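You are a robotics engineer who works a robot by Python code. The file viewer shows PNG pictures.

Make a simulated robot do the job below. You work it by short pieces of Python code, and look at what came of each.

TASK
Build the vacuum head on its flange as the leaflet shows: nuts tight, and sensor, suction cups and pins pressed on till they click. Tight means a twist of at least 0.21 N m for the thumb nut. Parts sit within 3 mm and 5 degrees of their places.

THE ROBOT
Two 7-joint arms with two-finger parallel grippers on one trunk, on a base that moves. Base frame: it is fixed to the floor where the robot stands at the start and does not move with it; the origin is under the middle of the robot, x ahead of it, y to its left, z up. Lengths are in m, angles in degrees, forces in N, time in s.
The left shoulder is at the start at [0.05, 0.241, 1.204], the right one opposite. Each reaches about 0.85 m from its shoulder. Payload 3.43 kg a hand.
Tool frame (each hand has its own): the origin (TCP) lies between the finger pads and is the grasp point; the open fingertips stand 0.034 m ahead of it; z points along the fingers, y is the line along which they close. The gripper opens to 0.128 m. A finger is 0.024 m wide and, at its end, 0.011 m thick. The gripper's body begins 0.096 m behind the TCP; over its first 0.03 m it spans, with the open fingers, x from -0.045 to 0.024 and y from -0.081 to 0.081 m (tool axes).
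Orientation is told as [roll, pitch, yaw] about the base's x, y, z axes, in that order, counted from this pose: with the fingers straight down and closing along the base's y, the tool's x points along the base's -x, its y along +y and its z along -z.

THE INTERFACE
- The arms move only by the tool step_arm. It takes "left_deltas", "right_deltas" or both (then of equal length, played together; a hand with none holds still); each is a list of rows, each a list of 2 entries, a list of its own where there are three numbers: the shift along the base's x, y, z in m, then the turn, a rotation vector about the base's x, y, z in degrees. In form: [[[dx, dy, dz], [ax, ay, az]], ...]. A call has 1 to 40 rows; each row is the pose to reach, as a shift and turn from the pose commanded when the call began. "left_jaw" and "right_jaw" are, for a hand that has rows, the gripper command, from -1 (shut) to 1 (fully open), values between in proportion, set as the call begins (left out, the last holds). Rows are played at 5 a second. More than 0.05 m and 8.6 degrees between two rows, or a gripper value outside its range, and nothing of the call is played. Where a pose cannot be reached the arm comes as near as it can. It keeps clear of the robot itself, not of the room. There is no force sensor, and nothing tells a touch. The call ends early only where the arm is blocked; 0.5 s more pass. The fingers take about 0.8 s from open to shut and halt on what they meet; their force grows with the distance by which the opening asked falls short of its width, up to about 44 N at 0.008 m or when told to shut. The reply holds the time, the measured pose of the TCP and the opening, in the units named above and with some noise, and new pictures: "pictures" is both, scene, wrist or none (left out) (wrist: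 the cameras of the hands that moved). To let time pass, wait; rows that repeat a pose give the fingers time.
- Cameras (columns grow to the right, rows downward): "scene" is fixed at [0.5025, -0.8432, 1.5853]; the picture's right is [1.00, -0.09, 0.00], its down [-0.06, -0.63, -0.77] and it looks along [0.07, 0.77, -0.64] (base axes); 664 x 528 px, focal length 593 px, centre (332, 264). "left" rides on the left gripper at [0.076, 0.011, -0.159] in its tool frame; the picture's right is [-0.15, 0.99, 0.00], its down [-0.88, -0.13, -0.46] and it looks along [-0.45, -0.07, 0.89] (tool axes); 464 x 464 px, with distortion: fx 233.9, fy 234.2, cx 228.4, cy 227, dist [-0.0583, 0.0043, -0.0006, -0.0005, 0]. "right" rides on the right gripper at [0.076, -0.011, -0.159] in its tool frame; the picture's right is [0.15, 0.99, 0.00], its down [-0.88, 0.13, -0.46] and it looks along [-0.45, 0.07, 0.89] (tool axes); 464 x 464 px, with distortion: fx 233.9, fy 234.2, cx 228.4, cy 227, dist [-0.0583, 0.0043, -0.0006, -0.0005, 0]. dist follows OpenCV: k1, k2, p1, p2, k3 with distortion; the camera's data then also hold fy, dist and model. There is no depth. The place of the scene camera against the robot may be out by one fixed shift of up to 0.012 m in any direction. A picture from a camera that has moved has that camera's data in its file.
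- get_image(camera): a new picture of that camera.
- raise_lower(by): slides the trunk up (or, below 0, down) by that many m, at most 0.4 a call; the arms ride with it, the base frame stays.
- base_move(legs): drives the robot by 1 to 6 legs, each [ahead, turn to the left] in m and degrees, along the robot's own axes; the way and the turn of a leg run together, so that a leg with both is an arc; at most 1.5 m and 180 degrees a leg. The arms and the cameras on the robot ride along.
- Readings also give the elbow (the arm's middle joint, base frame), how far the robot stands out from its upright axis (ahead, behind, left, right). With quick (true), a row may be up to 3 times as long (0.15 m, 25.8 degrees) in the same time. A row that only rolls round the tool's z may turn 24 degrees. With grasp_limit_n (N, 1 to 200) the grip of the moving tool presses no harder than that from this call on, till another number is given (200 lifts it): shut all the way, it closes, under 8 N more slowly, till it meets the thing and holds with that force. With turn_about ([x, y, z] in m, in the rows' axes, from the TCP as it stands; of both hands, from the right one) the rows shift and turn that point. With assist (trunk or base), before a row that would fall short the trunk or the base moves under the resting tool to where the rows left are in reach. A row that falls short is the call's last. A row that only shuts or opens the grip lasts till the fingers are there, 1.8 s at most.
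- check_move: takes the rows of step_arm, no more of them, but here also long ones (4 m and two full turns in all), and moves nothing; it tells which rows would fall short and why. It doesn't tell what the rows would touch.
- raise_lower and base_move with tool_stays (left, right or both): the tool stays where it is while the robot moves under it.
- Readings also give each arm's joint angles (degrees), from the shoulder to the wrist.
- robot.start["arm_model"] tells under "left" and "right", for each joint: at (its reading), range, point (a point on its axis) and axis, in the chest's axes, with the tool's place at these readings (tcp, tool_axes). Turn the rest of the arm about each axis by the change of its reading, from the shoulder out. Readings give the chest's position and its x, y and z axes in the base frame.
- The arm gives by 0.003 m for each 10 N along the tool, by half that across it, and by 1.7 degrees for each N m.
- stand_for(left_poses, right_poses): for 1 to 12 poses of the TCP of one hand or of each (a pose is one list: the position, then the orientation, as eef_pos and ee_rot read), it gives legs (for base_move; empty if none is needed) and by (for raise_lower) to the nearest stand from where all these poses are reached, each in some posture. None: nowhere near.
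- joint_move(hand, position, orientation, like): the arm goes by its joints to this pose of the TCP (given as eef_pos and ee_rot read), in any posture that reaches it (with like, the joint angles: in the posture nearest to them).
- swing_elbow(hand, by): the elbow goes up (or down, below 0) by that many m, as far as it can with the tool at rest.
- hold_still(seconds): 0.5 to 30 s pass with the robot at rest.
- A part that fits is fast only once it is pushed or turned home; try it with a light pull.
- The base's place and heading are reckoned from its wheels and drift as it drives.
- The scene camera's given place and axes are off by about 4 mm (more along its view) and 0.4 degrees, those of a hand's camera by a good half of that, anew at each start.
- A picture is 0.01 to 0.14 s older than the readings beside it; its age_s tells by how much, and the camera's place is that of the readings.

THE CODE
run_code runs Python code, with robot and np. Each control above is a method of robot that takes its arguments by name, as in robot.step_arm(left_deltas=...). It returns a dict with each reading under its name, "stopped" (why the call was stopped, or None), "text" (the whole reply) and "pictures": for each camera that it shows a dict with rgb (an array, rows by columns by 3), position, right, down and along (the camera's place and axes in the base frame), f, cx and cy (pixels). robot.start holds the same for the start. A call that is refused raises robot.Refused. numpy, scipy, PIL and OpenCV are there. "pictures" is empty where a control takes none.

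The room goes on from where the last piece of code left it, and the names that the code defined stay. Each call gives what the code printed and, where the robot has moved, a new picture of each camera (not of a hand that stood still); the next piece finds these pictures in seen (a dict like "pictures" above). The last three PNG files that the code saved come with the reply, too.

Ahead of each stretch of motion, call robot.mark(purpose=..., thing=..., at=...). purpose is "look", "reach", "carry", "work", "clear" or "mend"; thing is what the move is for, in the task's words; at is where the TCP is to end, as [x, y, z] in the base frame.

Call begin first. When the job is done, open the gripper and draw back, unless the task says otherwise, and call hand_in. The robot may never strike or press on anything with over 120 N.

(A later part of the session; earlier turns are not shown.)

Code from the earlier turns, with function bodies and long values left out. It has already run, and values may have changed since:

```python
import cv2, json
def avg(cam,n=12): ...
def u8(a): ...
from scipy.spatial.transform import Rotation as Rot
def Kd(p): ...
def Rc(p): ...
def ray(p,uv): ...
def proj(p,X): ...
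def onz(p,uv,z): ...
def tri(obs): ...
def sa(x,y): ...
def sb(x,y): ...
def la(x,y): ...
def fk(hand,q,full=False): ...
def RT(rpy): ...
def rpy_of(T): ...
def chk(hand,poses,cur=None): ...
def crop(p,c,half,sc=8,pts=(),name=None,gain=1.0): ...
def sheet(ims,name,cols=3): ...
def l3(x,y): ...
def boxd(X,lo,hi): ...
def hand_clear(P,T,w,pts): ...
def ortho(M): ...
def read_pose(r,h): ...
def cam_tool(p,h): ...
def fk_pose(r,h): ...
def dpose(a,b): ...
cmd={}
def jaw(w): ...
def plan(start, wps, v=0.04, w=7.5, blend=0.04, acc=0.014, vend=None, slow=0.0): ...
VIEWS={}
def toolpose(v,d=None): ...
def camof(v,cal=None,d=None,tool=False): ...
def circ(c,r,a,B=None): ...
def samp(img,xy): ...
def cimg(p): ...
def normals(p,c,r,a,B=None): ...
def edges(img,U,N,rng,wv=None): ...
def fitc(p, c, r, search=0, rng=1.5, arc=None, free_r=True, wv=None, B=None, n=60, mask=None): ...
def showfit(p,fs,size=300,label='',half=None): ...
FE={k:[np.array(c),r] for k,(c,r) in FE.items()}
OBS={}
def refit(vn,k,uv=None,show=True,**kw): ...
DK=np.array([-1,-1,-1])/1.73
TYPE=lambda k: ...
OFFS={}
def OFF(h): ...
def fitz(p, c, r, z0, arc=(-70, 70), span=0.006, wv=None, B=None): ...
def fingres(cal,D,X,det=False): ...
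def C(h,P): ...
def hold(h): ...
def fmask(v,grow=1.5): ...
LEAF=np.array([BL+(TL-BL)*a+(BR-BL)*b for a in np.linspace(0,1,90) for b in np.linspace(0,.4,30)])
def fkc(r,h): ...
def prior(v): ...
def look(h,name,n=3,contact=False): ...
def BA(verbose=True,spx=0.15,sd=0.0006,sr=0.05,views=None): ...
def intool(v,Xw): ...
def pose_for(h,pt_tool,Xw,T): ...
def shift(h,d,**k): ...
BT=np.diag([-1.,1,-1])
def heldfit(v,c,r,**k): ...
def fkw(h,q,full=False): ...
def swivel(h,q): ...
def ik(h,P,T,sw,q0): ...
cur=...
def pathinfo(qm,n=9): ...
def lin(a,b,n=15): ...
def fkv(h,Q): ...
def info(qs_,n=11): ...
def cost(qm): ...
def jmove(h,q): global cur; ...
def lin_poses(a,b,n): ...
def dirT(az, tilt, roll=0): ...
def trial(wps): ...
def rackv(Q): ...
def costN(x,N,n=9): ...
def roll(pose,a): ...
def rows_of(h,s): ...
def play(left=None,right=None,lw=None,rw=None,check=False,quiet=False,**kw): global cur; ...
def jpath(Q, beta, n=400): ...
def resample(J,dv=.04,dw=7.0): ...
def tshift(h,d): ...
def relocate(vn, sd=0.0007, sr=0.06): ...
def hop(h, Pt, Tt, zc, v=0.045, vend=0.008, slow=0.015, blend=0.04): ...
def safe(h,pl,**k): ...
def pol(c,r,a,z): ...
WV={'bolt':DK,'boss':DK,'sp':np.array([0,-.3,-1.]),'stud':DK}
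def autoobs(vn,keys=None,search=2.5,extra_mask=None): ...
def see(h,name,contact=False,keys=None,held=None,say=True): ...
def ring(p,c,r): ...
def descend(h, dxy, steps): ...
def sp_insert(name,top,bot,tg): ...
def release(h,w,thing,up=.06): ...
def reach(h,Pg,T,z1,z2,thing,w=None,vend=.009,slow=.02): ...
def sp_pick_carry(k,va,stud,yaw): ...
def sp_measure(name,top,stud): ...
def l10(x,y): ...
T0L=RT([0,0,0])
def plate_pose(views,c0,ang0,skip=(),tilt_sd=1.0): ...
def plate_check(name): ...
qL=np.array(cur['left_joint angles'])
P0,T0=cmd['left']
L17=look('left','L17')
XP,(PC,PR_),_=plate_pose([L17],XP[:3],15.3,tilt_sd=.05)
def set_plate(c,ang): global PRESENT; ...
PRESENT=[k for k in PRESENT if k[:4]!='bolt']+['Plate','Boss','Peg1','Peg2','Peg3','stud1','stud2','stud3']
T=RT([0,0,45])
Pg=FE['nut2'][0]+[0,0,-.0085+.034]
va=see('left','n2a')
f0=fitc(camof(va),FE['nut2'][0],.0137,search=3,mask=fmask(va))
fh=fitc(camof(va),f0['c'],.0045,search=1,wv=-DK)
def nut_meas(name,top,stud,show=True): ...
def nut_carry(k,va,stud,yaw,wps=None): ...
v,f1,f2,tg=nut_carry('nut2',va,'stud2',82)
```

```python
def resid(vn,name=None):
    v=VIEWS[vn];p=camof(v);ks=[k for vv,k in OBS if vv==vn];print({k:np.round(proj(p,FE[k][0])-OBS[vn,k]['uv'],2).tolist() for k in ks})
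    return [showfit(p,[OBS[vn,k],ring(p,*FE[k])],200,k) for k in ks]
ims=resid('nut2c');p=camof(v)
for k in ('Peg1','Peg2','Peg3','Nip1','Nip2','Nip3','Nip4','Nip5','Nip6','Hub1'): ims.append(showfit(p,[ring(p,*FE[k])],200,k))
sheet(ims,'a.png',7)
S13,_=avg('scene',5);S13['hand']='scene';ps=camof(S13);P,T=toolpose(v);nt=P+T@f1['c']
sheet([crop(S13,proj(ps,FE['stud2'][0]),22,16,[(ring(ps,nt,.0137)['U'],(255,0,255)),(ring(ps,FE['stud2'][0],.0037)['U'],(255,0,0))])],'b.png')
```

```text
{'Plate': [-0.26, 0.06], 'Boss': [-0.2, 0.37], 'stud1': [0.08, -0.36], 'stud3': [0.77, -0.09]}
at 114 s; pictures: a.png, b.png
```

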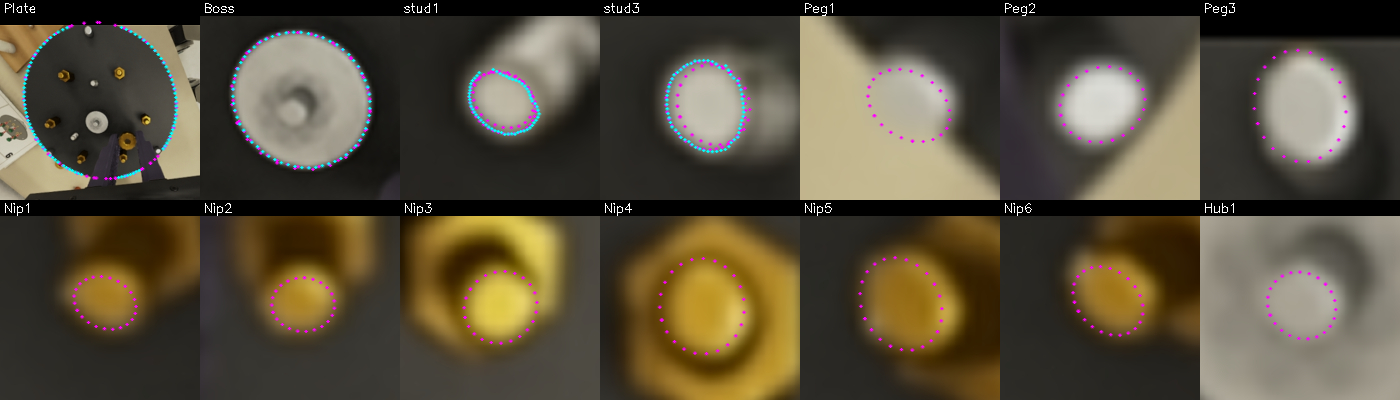

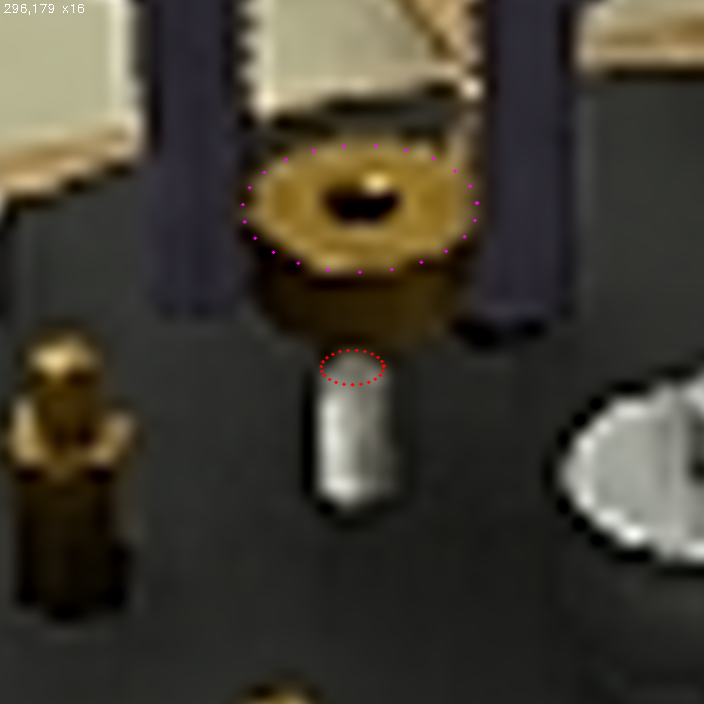

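```python
for i in (1,2,3): FE[f'stud{i}'][1]=.0031
ntop=np.array([-.00045,.0002,.0256])
play(left=descend('left',[.0002,.001],[.0015,.0025,.002,.002,.0015,.001]));cur['contact']=1
def nut_state(name,stud,show=True):
    v,f1,f2,tg=nut_meas(name,ntop,stud,show);P,T=toolpose(v)
    print('  nut top above seat %.1f mm'%(1000*((P+T@ntop)[2]-PC[2]-.016)),'yaw lag %.2f'%np.degrees(v['d'][5]));return v,f1,f2,tg
v,f1,f2,tg=nut_state('n2d','stud2')
```

```text
t=115.3 left n=6 cmd [0.555  0.086  1.0038] [ 0.  0. 82.] err [ 1.61 -0.07 -0.48  0.1  -0.01  0.  ] fk [1.7 0.9 0.2] w 0.0267 q [103.7, 21.8, -98.9, 106.1, 101.2, -83.1, 158.8] chest 1.2058
  n2d ['Plate', 'Boss', 'stud1', 'stud3'] d [ 1.1  0.3 -0.4] rms 0.43
  hole [-0.0005  0.0003  0.0256] 4.65 0.87 rim [-0.0005  0.0004  0.0256] target [-0.0003 -0.0002  0.0372]
  nut top above seat 12.0 mm yaw lag 0.01
at 115 s; pictures: scene, left, a.png
```

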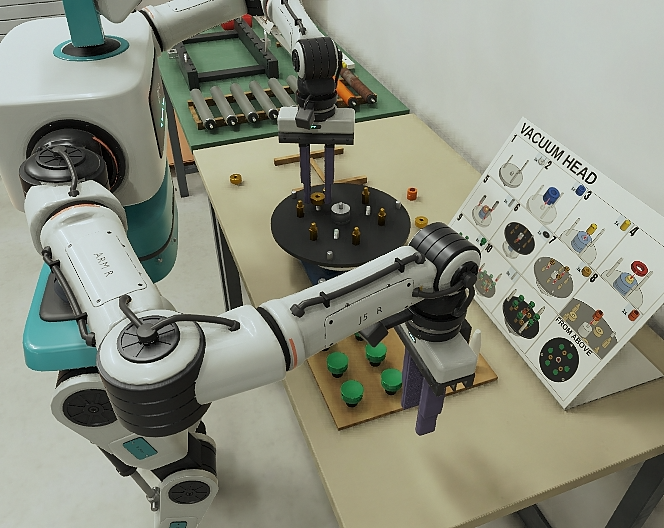

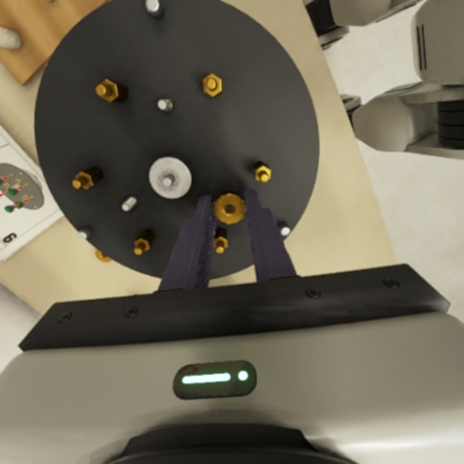

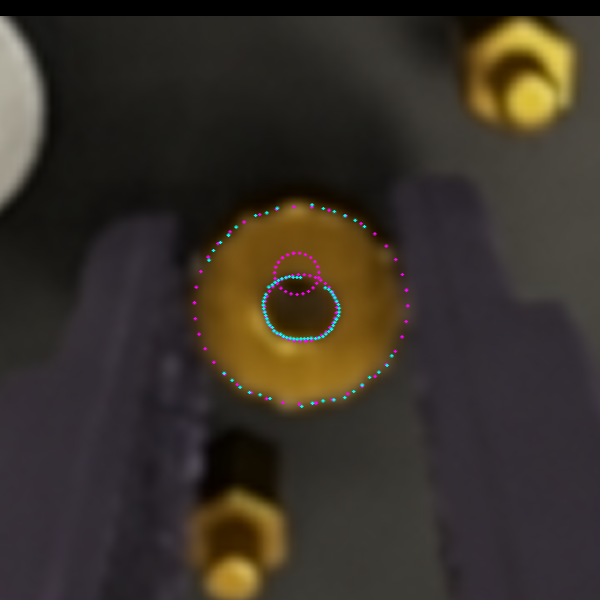

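```python
play(left=descend('left',[.0001,-.0003],[.002,.002,.002,.0015,.001]));cur['contact']=1
v,f1,f2,tg=nut_state('n2e','stud2')
```

```text
t=116.8 left n=5 cmd [0.5553 0.0858 0.9953] [ 0.  0. 82.] err [ 2.92  1.37  0.22  0.09 -0.11 -0.1 ] fk [2.3 0.6 1.2] w 0.0264 q [102.9, 21.7, -99.4, 106.1, 100.2, -82.4, 158.8] chest 1.2058
  n2e ['Plate', 'Boss', 'stud1', 'stud3'] d [1.4 0.5 0.3] rms 0.41
  hole [0.0003 0.0003 0.0256] 4.78 0.93 rim [-0.0002  0.      0.0256] target [-0.0002  0.0004  0.0294]
  nut top above seat 4.2 mm yaw lag -0.10
at 117 s; pictures: scene, left, a.png
```

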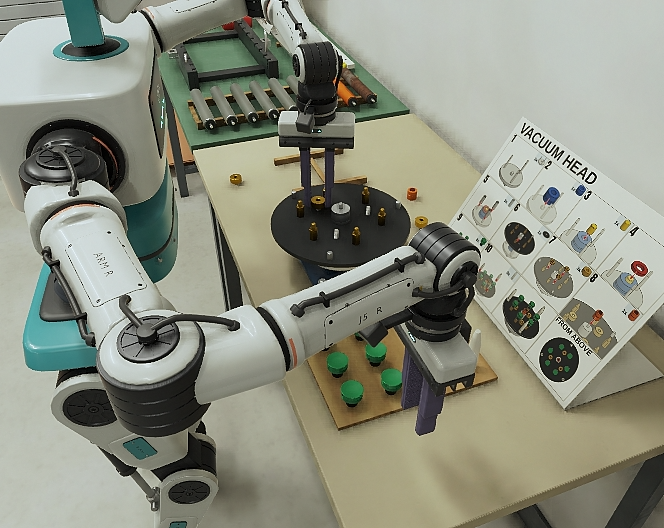

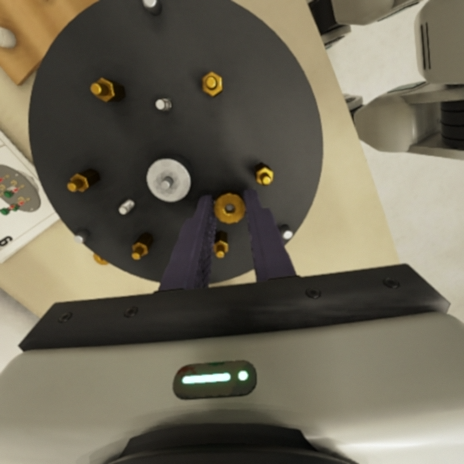

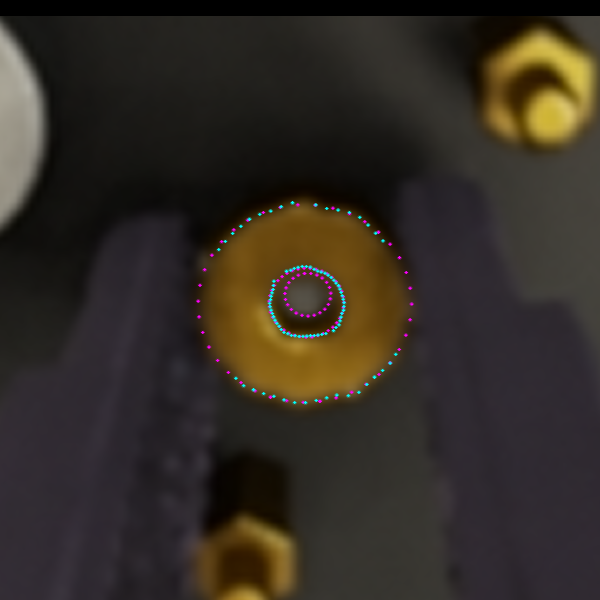

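```python
def turn(h,deg,dz=0,step=20,dxy=(0,0)):
    P0,T0=cmd[h];n=int(np.ceil(abs(deg)/step));w=np.ones(n+1) if n>2 else np.ones(n)
    if n>2: w[0]=w[-1]=.5
    f=np.cumsum(w)/w.sum()
    return [(P0+np.array([dxy[0],dxy[1],dz])*a,Rot.from_euler('z',deg*a,degrees=True).as_matrix()@T0) for a in f]
robot.mark(purpose="work",thing="thumb nut (screw it down)",at=list(cmd['left'][0]-[0,0,.003]))
print(play(left=turn('left',-320,-.003),check=True))
play(left=turn('left',-160,-.0015));cur['contact']=1
v,f1,f2,tg=nut_state('n2f','stud2')
```

```text
every row is in reach
t=119.1 left n=9 cmd [0.5553 0.0858 0.9938] [  0.   0. -78.] err [-0.48  0.27  1.12 -0.1  -0.02 -0.5 ] fk [0.9 0.1 1.9] w 0.0263 q [97.5, 22.3, -93.1, 106.1, 96.5, -87.9, -0.8] chest 1.2031
  n2f ['nut3', 'Peg2'] d [1.  1.1 1.3] rms 0.14
  hole [ 0.0002 -0.0004  0.0256] 5.1 0.8 rim [-0.0003 -0.0004  0.0256] target [-0.0003 -0.0001  0.0289]
  nut top above seat 3.7 mm yaw lag -0.43
at 119 s; pictures: scene, left, a.png
```

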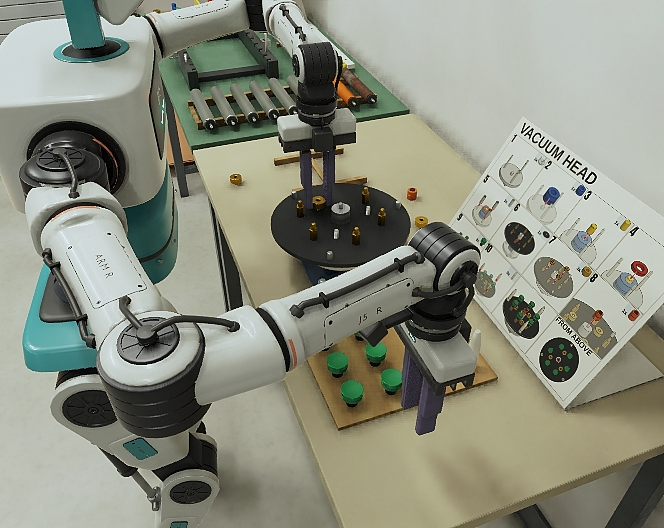

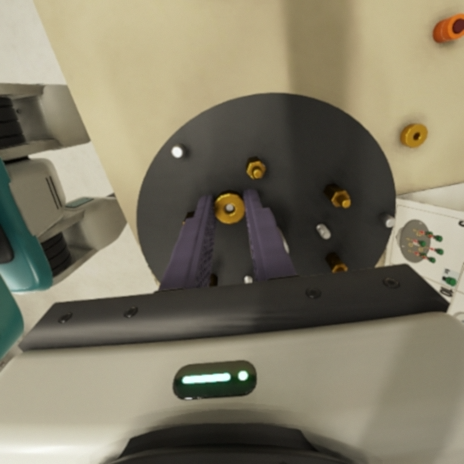

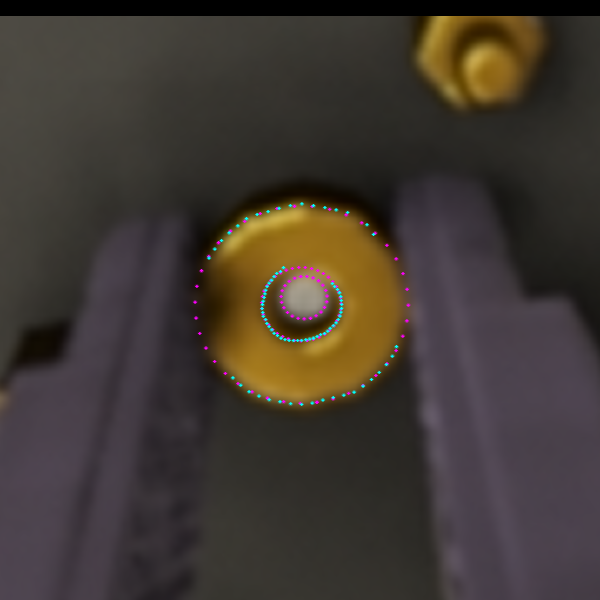

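```python
play(left=turn('left',-164,-.0003));cur['contact']=1
def nut_state(name,stud,show=True):
    v=see('left',name,held=[(ntop,.0145),(ntop+[0,0,.01],.0145)],contact=True,say=False);pt=camof(v,tool=True)
    f2=heldfit(v,ntop,.0137,free_r=False,search=1);tg=intool(v,FE[stud][0]);fs=heldfit(v,tg,.003,search=1.5,rng=1,wv=[0,-.3,-1])
    Sx,_=avg('scene',4);Sx['hand']='scene';ps=camof(Sx);P,T=toolpose(v);nt=np.r_[FE[stud][0][:2],(P+T@ntop)[2]]
    fn=fitc(ps,nt,.0137,free_r=False,search=1,wv=[-1,-.8,0]);r_=ray(ps,fn['uv']);zs=ps['position'][2]+r_[2]*((nt-ps['position'])[:2]@r_[:2])/(r_[:2]@r_[:2])
    print('  %s: above seat by hand %.1f, by scene %.1f (ok %.2f), stud-rim parallax %.2f px'%(name,1000*(nt[2]-PC[2]-.016),1000*(zs-PC[2]-.016),fn['ok'],(f2['uv']-fs['uv'])[1]),'lag %.2f'%np.degrees(v['d'][5]),'d',np.round(v['d'][:3]*1000,1),'stud in tool',np.round(tg*1000,1),'rim',np.round(f2['c']*1000,1))
    if show: sheet([showfit(pt,[f2,fs],500,half=35),showfit(ps,fn,500,half=20)],'a.png')
    return v,tg
v,tg=nut_state('n2g','stud2')
```

```text
t=121.4 left n=10 cmd [0.5553 0.0858 0.9935] [  0.   0. 118.] err [ 0.02  0.57  1.22  0.01 -0.22 -0.1 ] fk [2.  0.8 1.8] w 0.0263 q [94.1, 22.5, -89.1, 106.4, 94.0, -91.2, -164.1] chest 1.2016
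  n2g: above seat by hand 3.2, by scene 3.2 (ok 0.57), stud-rim parallax 1.06 px lag -0.23 d [1.1 0.7 1.1] stud in tool [-0.2  0.2 28.4] rim [-0.3  0.9 25.6]
at 121 s; pictures: scene, left, a.png
```

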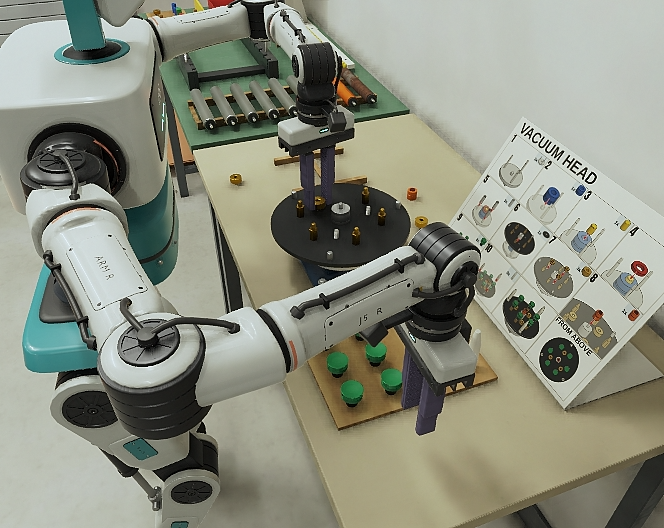

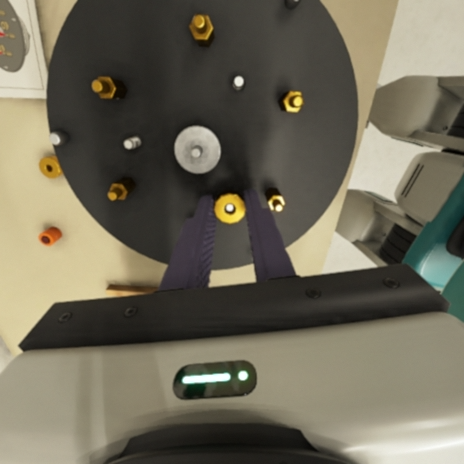

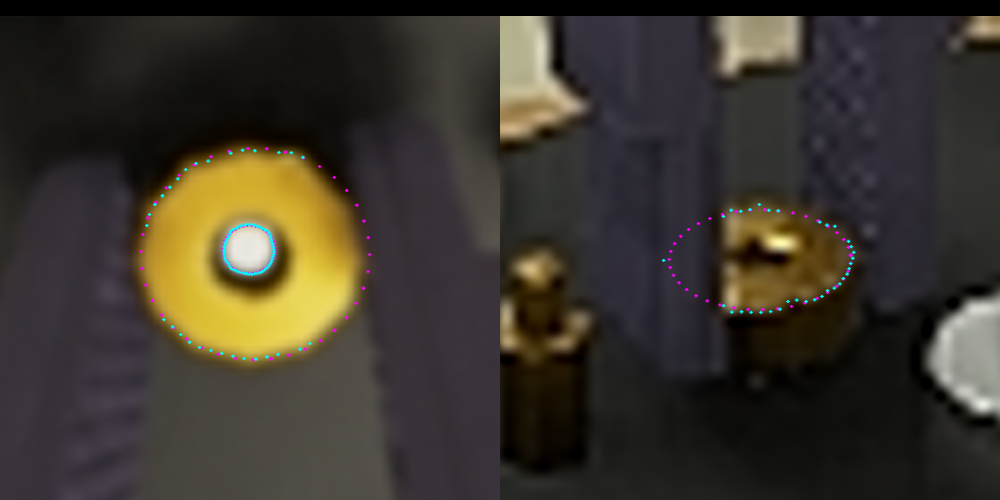

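```python
def regrip(name,stud,back=324,up=.0012,force=20):
    P0,T0=cmd['left']
    play(left=hold('left'),lw=.0335,quiet=True)
    play(left=turn('left',back,up,step=23),quiet=True)
    v,tg=nut_state(name,stud,False)
    play(left=hold('left'),lw=0,grasp_limit_n=force);cur['contact']=1
    return v,tg
regrip('n2h','stud2')
play(left=turn('left',-324,-.0013,step=23));cur['contact']=1
v,tg=nut_state('n2i','stud2')
```

```text
n2h: above seat by hand 2.4, by scene 3.7 (ok 0.97), stud-rim parallax 1.22 px lag 0.20 d [ 0.9 -0.1 -0.9] stud in tool [-0.9  0.  27.6] rim [-1.3 -0.1 25.6]
t=127.3 left n=1 cmd [0.5553 0.0858 0.9947] [ 0.  0. 82.] err [ 0.32  0.47 -0.28  0.1  -0.01  0.  ] fk [ 0.8 -0.4 -0.8] w 0.0263 q [102.6, 21.5, -99.6, 106.0, 100.0, -82.3, 158.8] chest 1.2062
t=130.9 left n=16 cmd [0.5553 0.0858 0.9934] [  0.   0. 118.] err [ 0.52 -0.23  0.02 -0.04 -0.14 -0.2 ] fk [2.4 0.2 0.5] w 0.0263 q [93.2, 22.3, -89.0, 106.1, 93.3, -91.3, -164.2] chest 1.2051
  n2i: above seat by hand 1.6, by scene 2.5 (ok 0.58), stud-rim parallax 0.58 px lag -0.26 d [ 1.6  0.2 -0.4] stud in tool [-0.8  0.3 26.8] rim [-1.1  0.4 25.6]
at 131 s; pictures: scene, a.png
```

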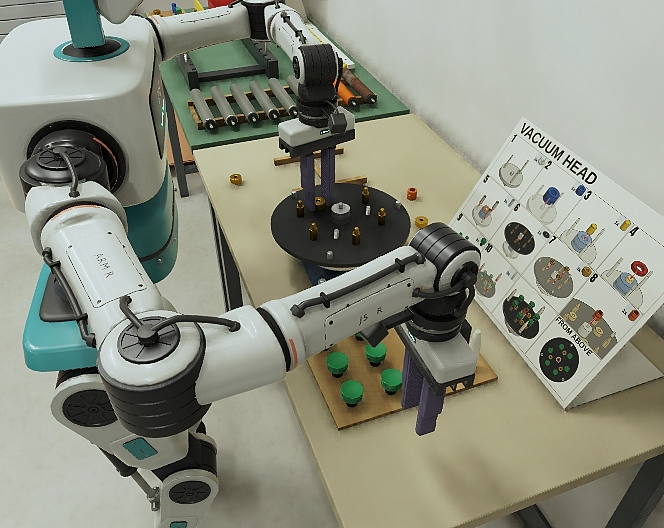

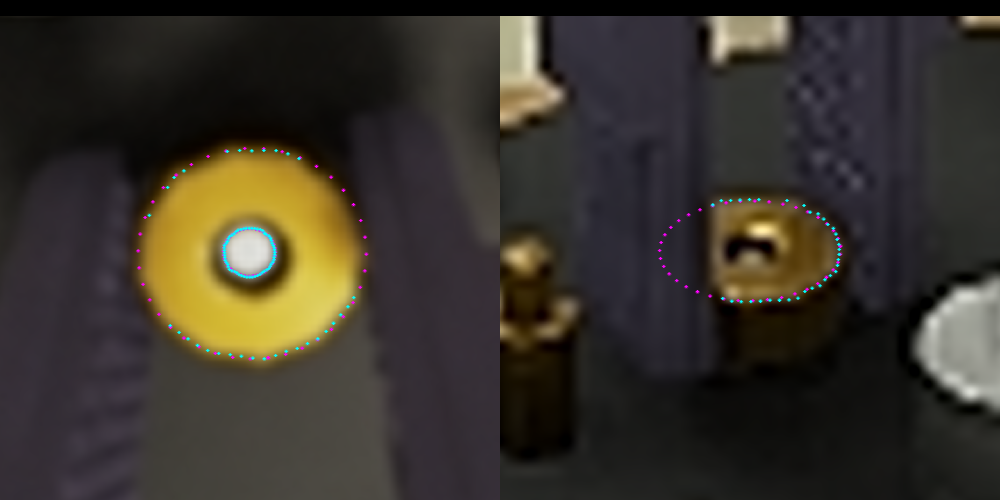

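```python
regrip('n2j','stud2',up=.0006)
play(left=turn('left',-324,-.0012,step=23));cur['contact']=1
v,tg=nut_state('n2k','stud2')
```

```text
n2j: above seat by hand 2.3, by scene 2.7 (ok 1.00), stud-rim parallax 0.69 px lag 0.11 d [ 0.8 -0.2 -0.3] stud in tool [-0.9 -0.2 27.5] rim [-0.7 -0.4 25.6]
t=136.4 left n=1 cmd [0.5553 0.0858 0.994 ] [ 0.  0. 82.] err [ 1.12 -0.33 -0.68  0.13  0.18  0.2 ] fk [2.  0.2 0.2] w 0.0261 q [102.6, 21.5, -99.3, 105.8, 100.2, -82.7, 159.0] chest 1.2047
t=140.0 left n=16 cmd [0.5553 0.0858 0.9928] [  0.   0. 118.] err [ 0.82 -0.03  0.32  0.36 -0.04 -0.3 ] fk [1.  0.4 0.1] w 0.0261 q [93.2, 22.1, -89.3, 105.9, 93.3, -91.3, -164.4] chest 1.2056
  n2k: above seat by hand 0.9, by scene 1.4 (ok 0.58), stud-rim parallax 0.12 px lag -0.40 d [ 1.5 -0.  -0.5] stud in tool [-0.8  0.1 26.1] rim [-0.7  0.6 25.6]
at 140 s; pictures: scene, a.png
```

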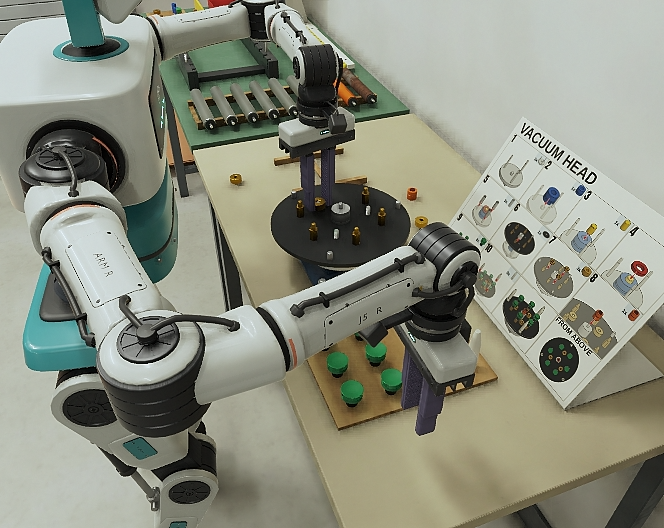

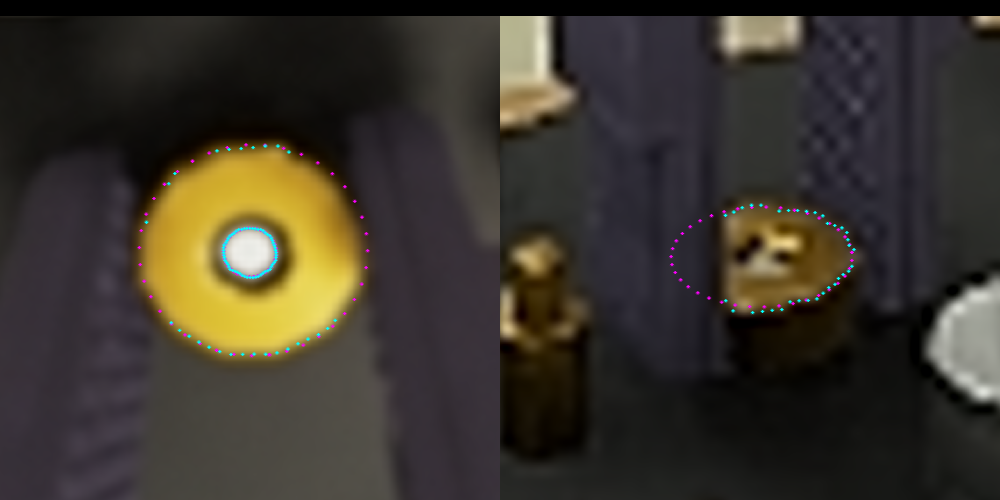

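```python
regrip('n2l','stud2',up=.0004)
def lag():
    v=look('left','tmp',n=1,contact=True);return np.round([dpose(v[k],v['cmd'])[5] for k in ('rd','ct','fk')],2)
tot=0
for i in range(4):
    play(left=turn('left',-81,-.0002,step=21),quiet=True);cur['contact']=1;tot+=81
    lg=lag();print(tot,'lag',lg,'w',cur['left_gripper_width'],cur['stopped'])
    if lg.mean()>.15 or cur['stopped']: break
v,tg=nut_state('n2m','stud2')
```

```text
n2l: above seat by hand 0.9, by scene 1.5 (ok 0.95), stud-rim parallax 0.41 px lag 0.29 d [ 1.5  0.3 -0.9] stud in tool [-0.3  0.5 26.1] rim [-0.2  0.2 25.6]
t=145.9 left n=1 cmd [0.5553 0.0858 0.9932] [ 0.  0. 82.] err [ 1.42  0.07 -0.68  0.11  0.08 -0.2 ] fk [ 0.7  1.2 -0.3] w 0.0263 q [101.8, 21.8, -98.7, 106.1, 99.4, -83.1, 158.9] chest 1.2051
81 lag [0.1  0.14 0.11] w 0.0263 None
162 lag [-0.    0.05  0.03] w 0.0263 None
243 lag [-0.1  -0.09 -0.06] w 0.0263 None
324 lag [0.3  0.27 0.24] w 0.0269 None
  n2m: above seat by hand 0.3, by scene 0.7 (ok 0.67), stud-rim parallax -0.19 px lag 0.28 d [ 2.   0.3 -0.7] stud in tool [-0.9  0.7 25.5] rim [-0.7  0.5 25.6]
at 152 s; pictures: scene, a.png
```

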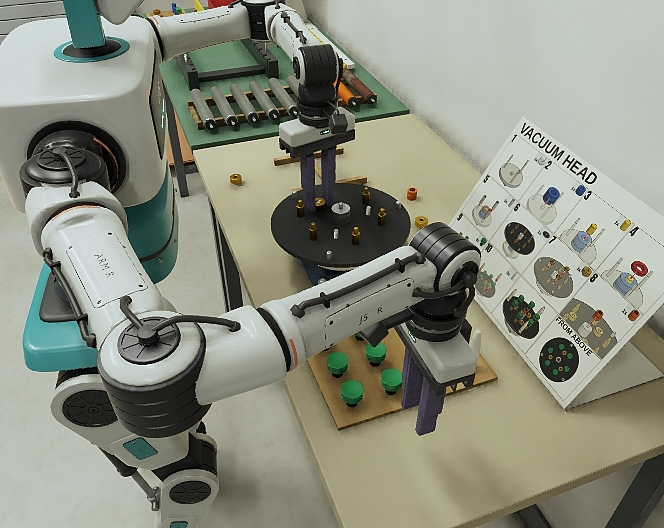

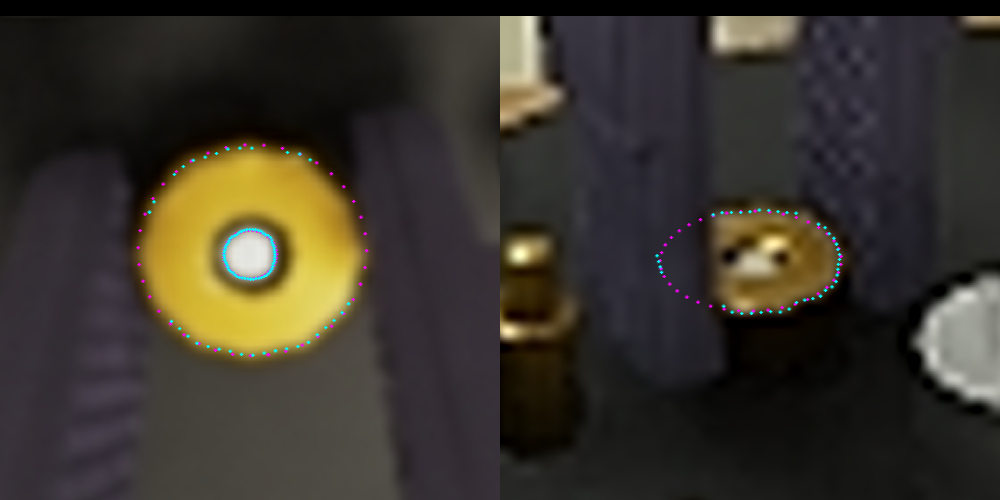

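```python
regrip('n2n','stud2',back=68,up=.0005,force=30)
print('before',lag())
for i in range(3):
    play(left=turn('left',-22,0,step=11),quiet=True);cur['contact']=1
    lg=lag();print(i,'lag',lg,'w',cur['left_gripper_width'],cur['stopped'])
    if lg.mean()>.65 or cur['stopped']: break
v,tg=nut_state('n2o','stud2')
```

```text
n2n: above seat by hand 0.9, by scene 0.5 (ok 0.32), stud-rim parallax 0.18 px lag 0.13 d [ 1.2  0.6 -0.6] stud in tool [-0.3 -0.2 26.1] rim [ 0.1  0.  25.6]
t=156.0 left n=1 cmd [0.5553 0.0858 0.9929] [   0.    0. -174.] err [ 0.92  0.07 -1.08  0.21 -0.08  0.3 ] fk [ 2.1  0.4 -0.1] w 0.0271 q [93.8, 22.3, -90.2, 106.2, 93.6, -90.4, -95.9] chest 1.2069
before [0.3  0.18 0.1 ]
0 lag [0.2  0.26 0.25] w 0.0261 None
1 lag [0.1  0.17 0.15] w 0.027 None
2 lag [0.3  0.35 0.34] w 0.026 None
  n2o: above seat by hand 0.9, by scene 0.3 (ok 0.73), stud-rim parallax 0.08 px lag 0.31 d [ 1.4  1.1 -0.6] stud in tool [ 0.   0.6 26.1] rim [-0.   1.  25.6]
at 160 s; pictures: scene, a.png
```

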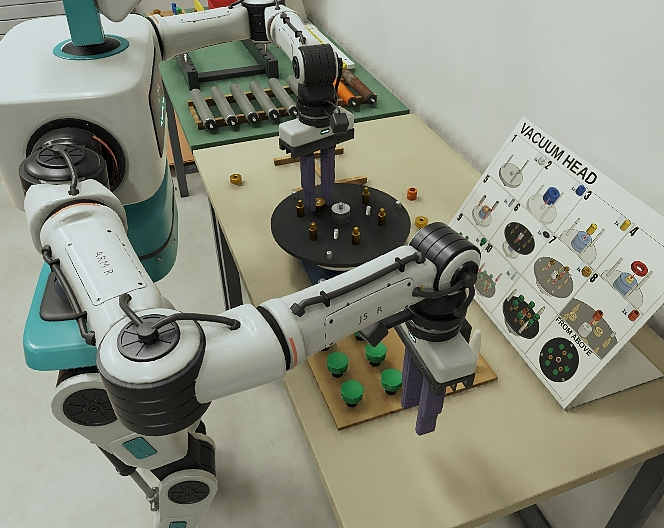

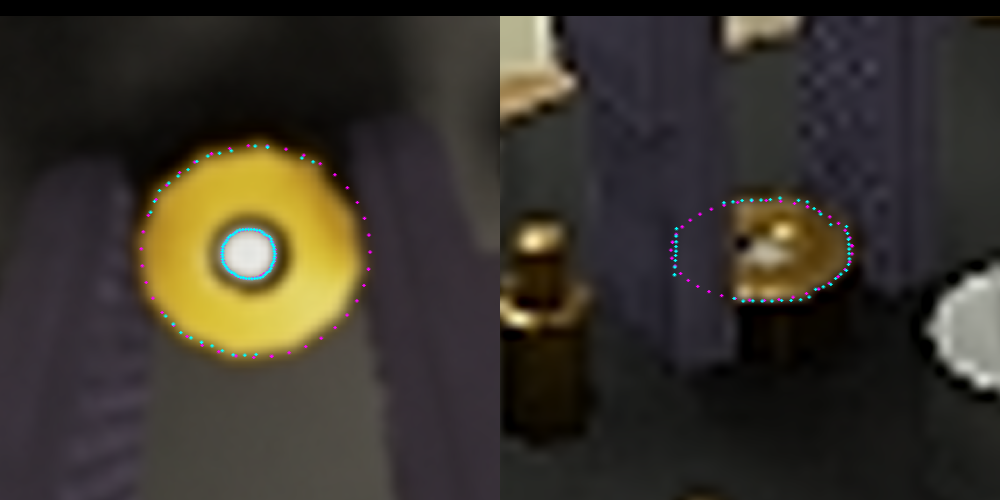

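```python
regrip('n2p','stud2',back=66,up=0,force=200)
print('before',lag())
for i in range(2):
    play(left=turn('left',-33,0,step=11),quiet=True);cur['contact']=1
    lg=lag();print(i,'lag',lg,'w',cur['left_gripper_width'],cur['stopped'],cur['time'])
v,tg=nut_state('n2q','stud2')
def nut_phase(v,top=None):
    # turn of the twelve-sided rim in the world, modulo 30 degrees
    pt=camof(v,tool=True);f=heldfit(v,ntop if top is None else top,.0137,free_r=False,search=1);a=np.radians(np.r_[np.arange(-55,56,2),np.arange(125,236,2)])
    U,N=normals(pt,f['c'],.0137,a,BT);off,good,_=edges(cimg(v),U,N,1.5);A=np.c_[np.cos(12*a),np.sin(12*a),np.ones_like(a),np.cos(a),np.sin(a),np.cos(2*a),np.sin(2*a)][good]
    c=np.linalg.lstsq(A,off[good],rcond=None)[0];return round((np.degrees(np.arctan2(c[1],c[0]))/12+rpy_of(toolpose(v)[1])[2])%30,1),round(np.hypot(c[0],c[1]),2)
for n in ('n2g','n2h','n2i','n2j','n2k','n2l','n2m','n2n','n2o','n2p','n2q'): print(n,nut_phase(VIEWS[n]),end='; ')
```

```text
n2p: above seat by hand 0.8, by scene 0.6 (ok 0.38), stud-rim parallax 0.37 px lag 0.32 d [ 1.   0.2 -0.7] stud in tool [ 0.  -0.6 26. ] rim [ 0.1 -0.2 25.6]
t=162.2 left n=1 cmd [0.5553 0.0858 0.9929] [   0.    0. -174.] err [ 0.92  1.07 -0.68  0.21 -0.08 -0.1 ] fk [2.8 1.  0.9] w 0.0265 q [94.0, 22.3, -90.2, 106.1, 93.8, -90.4, -96.1] chest 1.2067
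before [-0.1  -0.07 -0.  ]
0 lag [0.8  0.84 0.84] w 0.0258 None 163.4
1 lag [ 0.    0.01 -0.06] w 0.0261 None 164.5
  n2q: above seat by hand 0.5, by scene 0.3 (ok 0.70), stud-rim parallax 0.12 px lag -0.00 d [ 1.5  1.2 -1. ] stud in tool [ 0.   0.7 25.7] rim [ 0.  -0.1 25.6]
n2g (np.float64(23.1), np.float64(0.17)); n2h (np.float64(21.8), np.float64(0.16)); n2i (np.float64(28.1), np.float64(0.19)); n2j (np.float64(28.8), np.float64(0.18)); n2k (np.float64(4.9), np.float64(0.16)); n2l (np.float64(5.2), np.float64(0.16)); n2m (np.float64(23.1), np.float64(0.19)); n2n (np.float64(17.9), np.float64(0.16)); n2o (np.float64(17.3), np.float64(0.17)); n2p (np.float64(15.5), np.float64(0.15)); n2q (np.float64(8.8), np.float64(0.15));
at 164 s; pictures: scene, a.png
```

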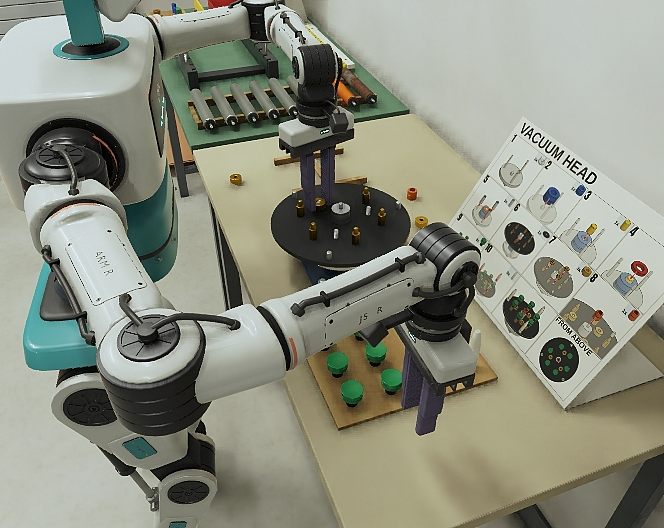

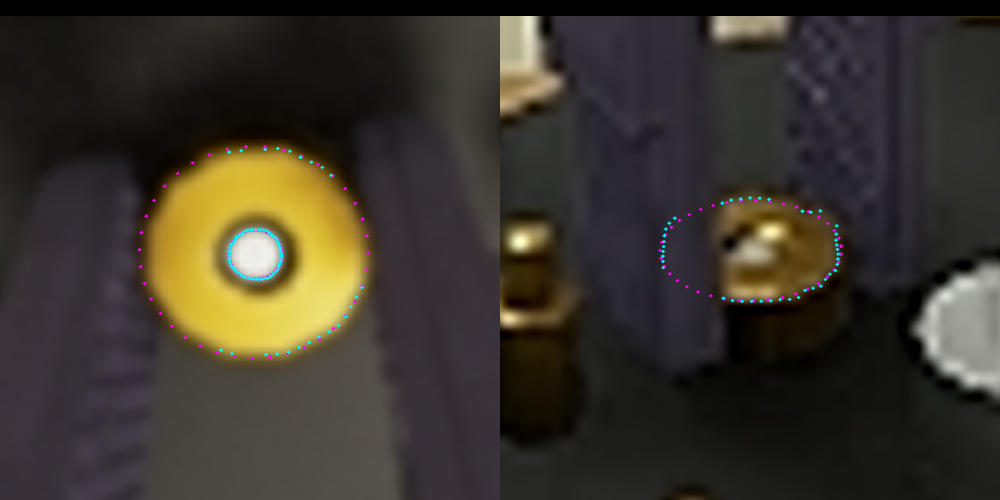

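```python
print([l for l in cur['text'].split('\n') if 'allow' in l],cur['left_joint angles'])
play(left=turn('left',-8,0,step=4),lw=0,grasp_limit_n=20,quiet=True);cur['contact']=1
print('lag',lag(),cur['left_gripper_width'],cur['left_joint angles'])
v,tg=nut_state('n2r','stud2',False);print(nut_phase(v))
ims=[]
for n in ('n2k','n2m','n2n','n2o','n2p','n2q','n2r'):
    vv_=VIEWS[n];p=camof(vv_);g=np.arange(-.02,.02,.0001);Xg,Yg=np.meshgrid(g,-g);c=FE['stud2'][0]
    U=proj(p,np.stack([c[0]+Xg,c[1]+Yg,np.full_like(Xg,.966)],-1)).astype(np.float32);im=u8(cv2.remap(cimg(vv_),U[...,0],U[...,1],cv2.INTER_CUBIC)).copy();cv2.putText(im,n,(3,14),0,.5,(255,255,255),1);ims.append(im)
sheet(ims,'a.png',4)
```

```text
["left joints allow a turn about the tool's z of: [10.0, -360.0]"] [92.1, 22.7, -88.5, 106.6, 92.2, -91.5, -162.0]
lag [0.3  0.25 0.23] 0.0261 [91.9, 22.4, -88.2, 106.2, 92.2, -92.0, -169.8]
  n2r: above seat by hand 0.5, by scene 0.6 (ok 0.68), stud-rim parallax -0.13 px lag 0.27 d [ 1.8  0.7 -1. ] stud in tool [-0.3  0.7 25.7] rim [-0.3  0.8 25.6]
(np.float64(9.2), np.float64(0.18))
at 165 s; pictures: scene, left, a.png
```

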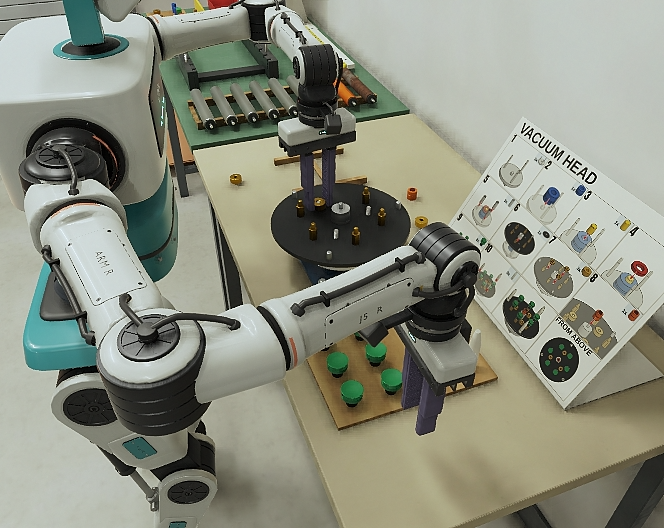

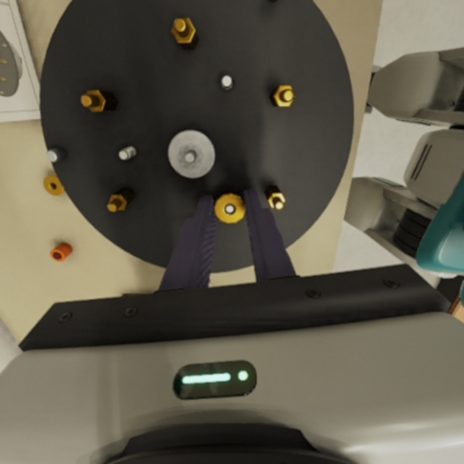

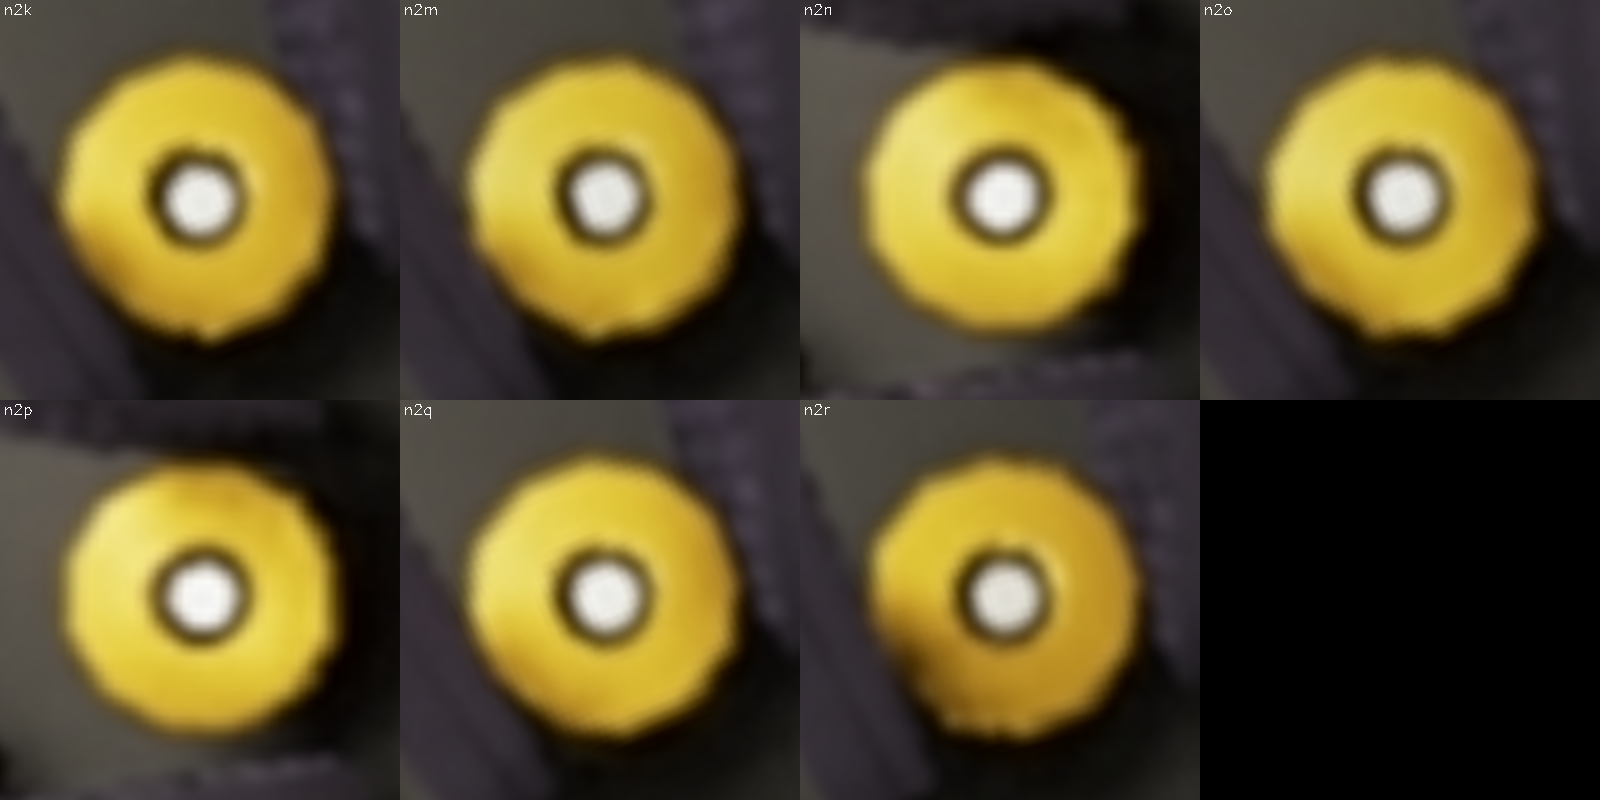

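```python
def yawof(T): return rpy_of(T)[2]
def plan_y(h,wps,y0,**k):
    # waypoints (position, unwrapped yaw); long turns are split so that they go the intended way round
    out=[];P=cmd[h][0];y=y0
    for Pn,yn in wps:
        Pn=np.array(Pn,float);n=int(abs(yn-y)//150)+1
        for i in range(1,n+1): out.append((P+(Pn-P)*i/n,RT([0,0,y+(yn-y)*i/n])))
        P,y=Pn,yn
    return plan(cmd[h],out,**k)
def unwrapped(h,near): y=yawof(cmd[h][1]);return y+360*round((near-y)/360)
release('left',.036,'thumb nut')
PRESENT.remove('stud2') if False else None
y0=unwrapped('left',-250);P0=cmd['left'][0];Pg=FE['nut3'][0]+[0,0,-.008+.034];OFFS['left']=np.array([.001,0,-.0005]);Pc=C('left',Pg)
robot.mark(purpose="reach",thing="second thumb nut",at=list(Pg))
pl=plan_y('left',[(np.r_[P0[:2],1.055],y0),(np.r_[Pc[:2]-[.012,0],1.035],0),(np.r_[Pc[:2],.95],0),(Pc,0)],y0,v=.04,w=18,vend=.008,slow=.02,blend=.025)
print(len(pl),np.round([np.r_[P,yawof(T)] for P,T in pl],3))
safe('left',pl)
va=see('left','n3a');f0=fitc(camof(va),FE['nut3'][0],.0137,search=3,mask=fmask(va));print(intool(va,f0['c']),f0['r'],f0['ok'])
sheet([showfit(camof(va),[f0],500,half=35)],'b.png')
```

```text
24 [[   0.555    0.086    1.     112.   ]
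 [   0.555    0.086    1.02   112.   ]
 [   0.557    0.087    1.048  112.   ]
 [   0.57     0.09     1.054  129.229]
 [   0.585    0.095    1.052  146.851]
 [   0.6      0.1      1.051  164.474]
 [   0.615    0.104    1.049 -177.904]
 [   0.63     0.109    1.048 -160.281]
 [   0.644    0.114    1.047 -142.658]
 [   0.659    0.118    1.045 -125.036]
 [   0.674    0.123    1.044 -107.413]
 [   0.689    0.128    1.042  -89.791]
 [   0.704    0.132    1.041  -72.168]
 [   0.719    0.137    1.039  -54.546]
 [   0.734    0.142    1.038  -36.923]
 [   0.749    0.146    1.037  -19.3  ]
 [   0.763    0.15     1.031   -1.678]
 [   0.77     0.151    1.       0.   ]
 [   0.775    0.151    0.961    0.   ]
 [   0.777    0.151    0.931    0.   ]
 [   0.777    0.151    0.914    0.   ]
 [   0.777    0.151    0.906    0.   ]
 [   0.777    0.151    0.898    0.   ]
 [   0.777    0.151    0.893    0.   ]]
Traceback (most recent call last):
  File "code79", line 18, in <module>
    safe('left',pl)
    ~~~~^^^^^^^^^^^
  File "code50", line 12, in safe
    return play(**{h:pl},**k)
  File "code45", line 18, in play
    r=robot.step_arm(**a,**kw);cur=r
Refused: row 4 steps farther than a row can; nothing moved
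at 166 s; pictures: scene, left
```

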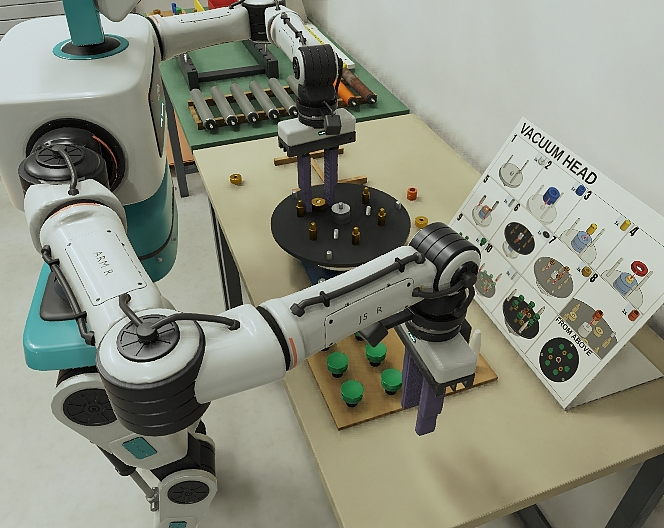

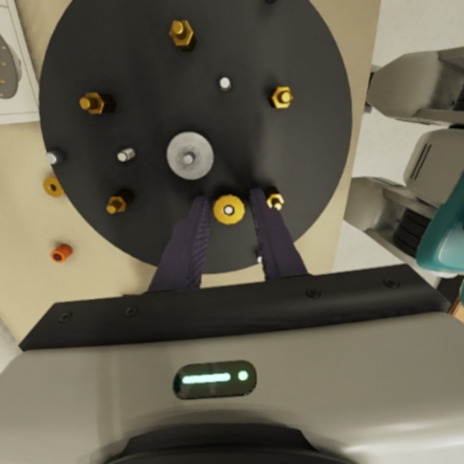

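```python
pl=plan_y('left',[(np.r_[P0[:2],1.05],y0),(np.r_[Pc[:2]-[.012,0],1.04],-70),(np.r_[Pc[:2],.95],-45),(Pc,-45)],y0,v=.04,w=8.3,vend=.008,slow=.02,blend=.025)
print(len(pl),min(min(hand_clear(P,T,.036,LEAF).values()) for P,T in pl))
safe('left',pl,lw=.044) if False else safe('left',pl)
va=see('left','n3a');f0=fitc(camof(va),FE['nut3'][0],.0137,search=3,mask=fmask(va));print(intool(va,f0['c']),f0['r'],f0['ok'])
sheet([showfit(camof(va),[f0],500,half=35)],'b.png')
```

```text
32 0.0483770624354554
t=173.0 left n=32 cmd [0.7772 0.1515 0.8925] [  0.   0. -45.] err [ 0.58  0.44 -0.35  0.07  0.07 -0.3 ] fk [ 0.7  0.3 -0.5] w 0.0362 q [85.0, 0.0, -99.0, 30.7, 95.2, -81.1, -20.4] chest 1.2027
  n3a ['sensor', 'nut3'] d [ 0.9 -0.3 -1. ] rms 0.24
[ 0.0002 -0.0001  0.0255] 0.01369778595377295 0.8166666666666667
at 173 s; pictures: scene, left, b.png
```

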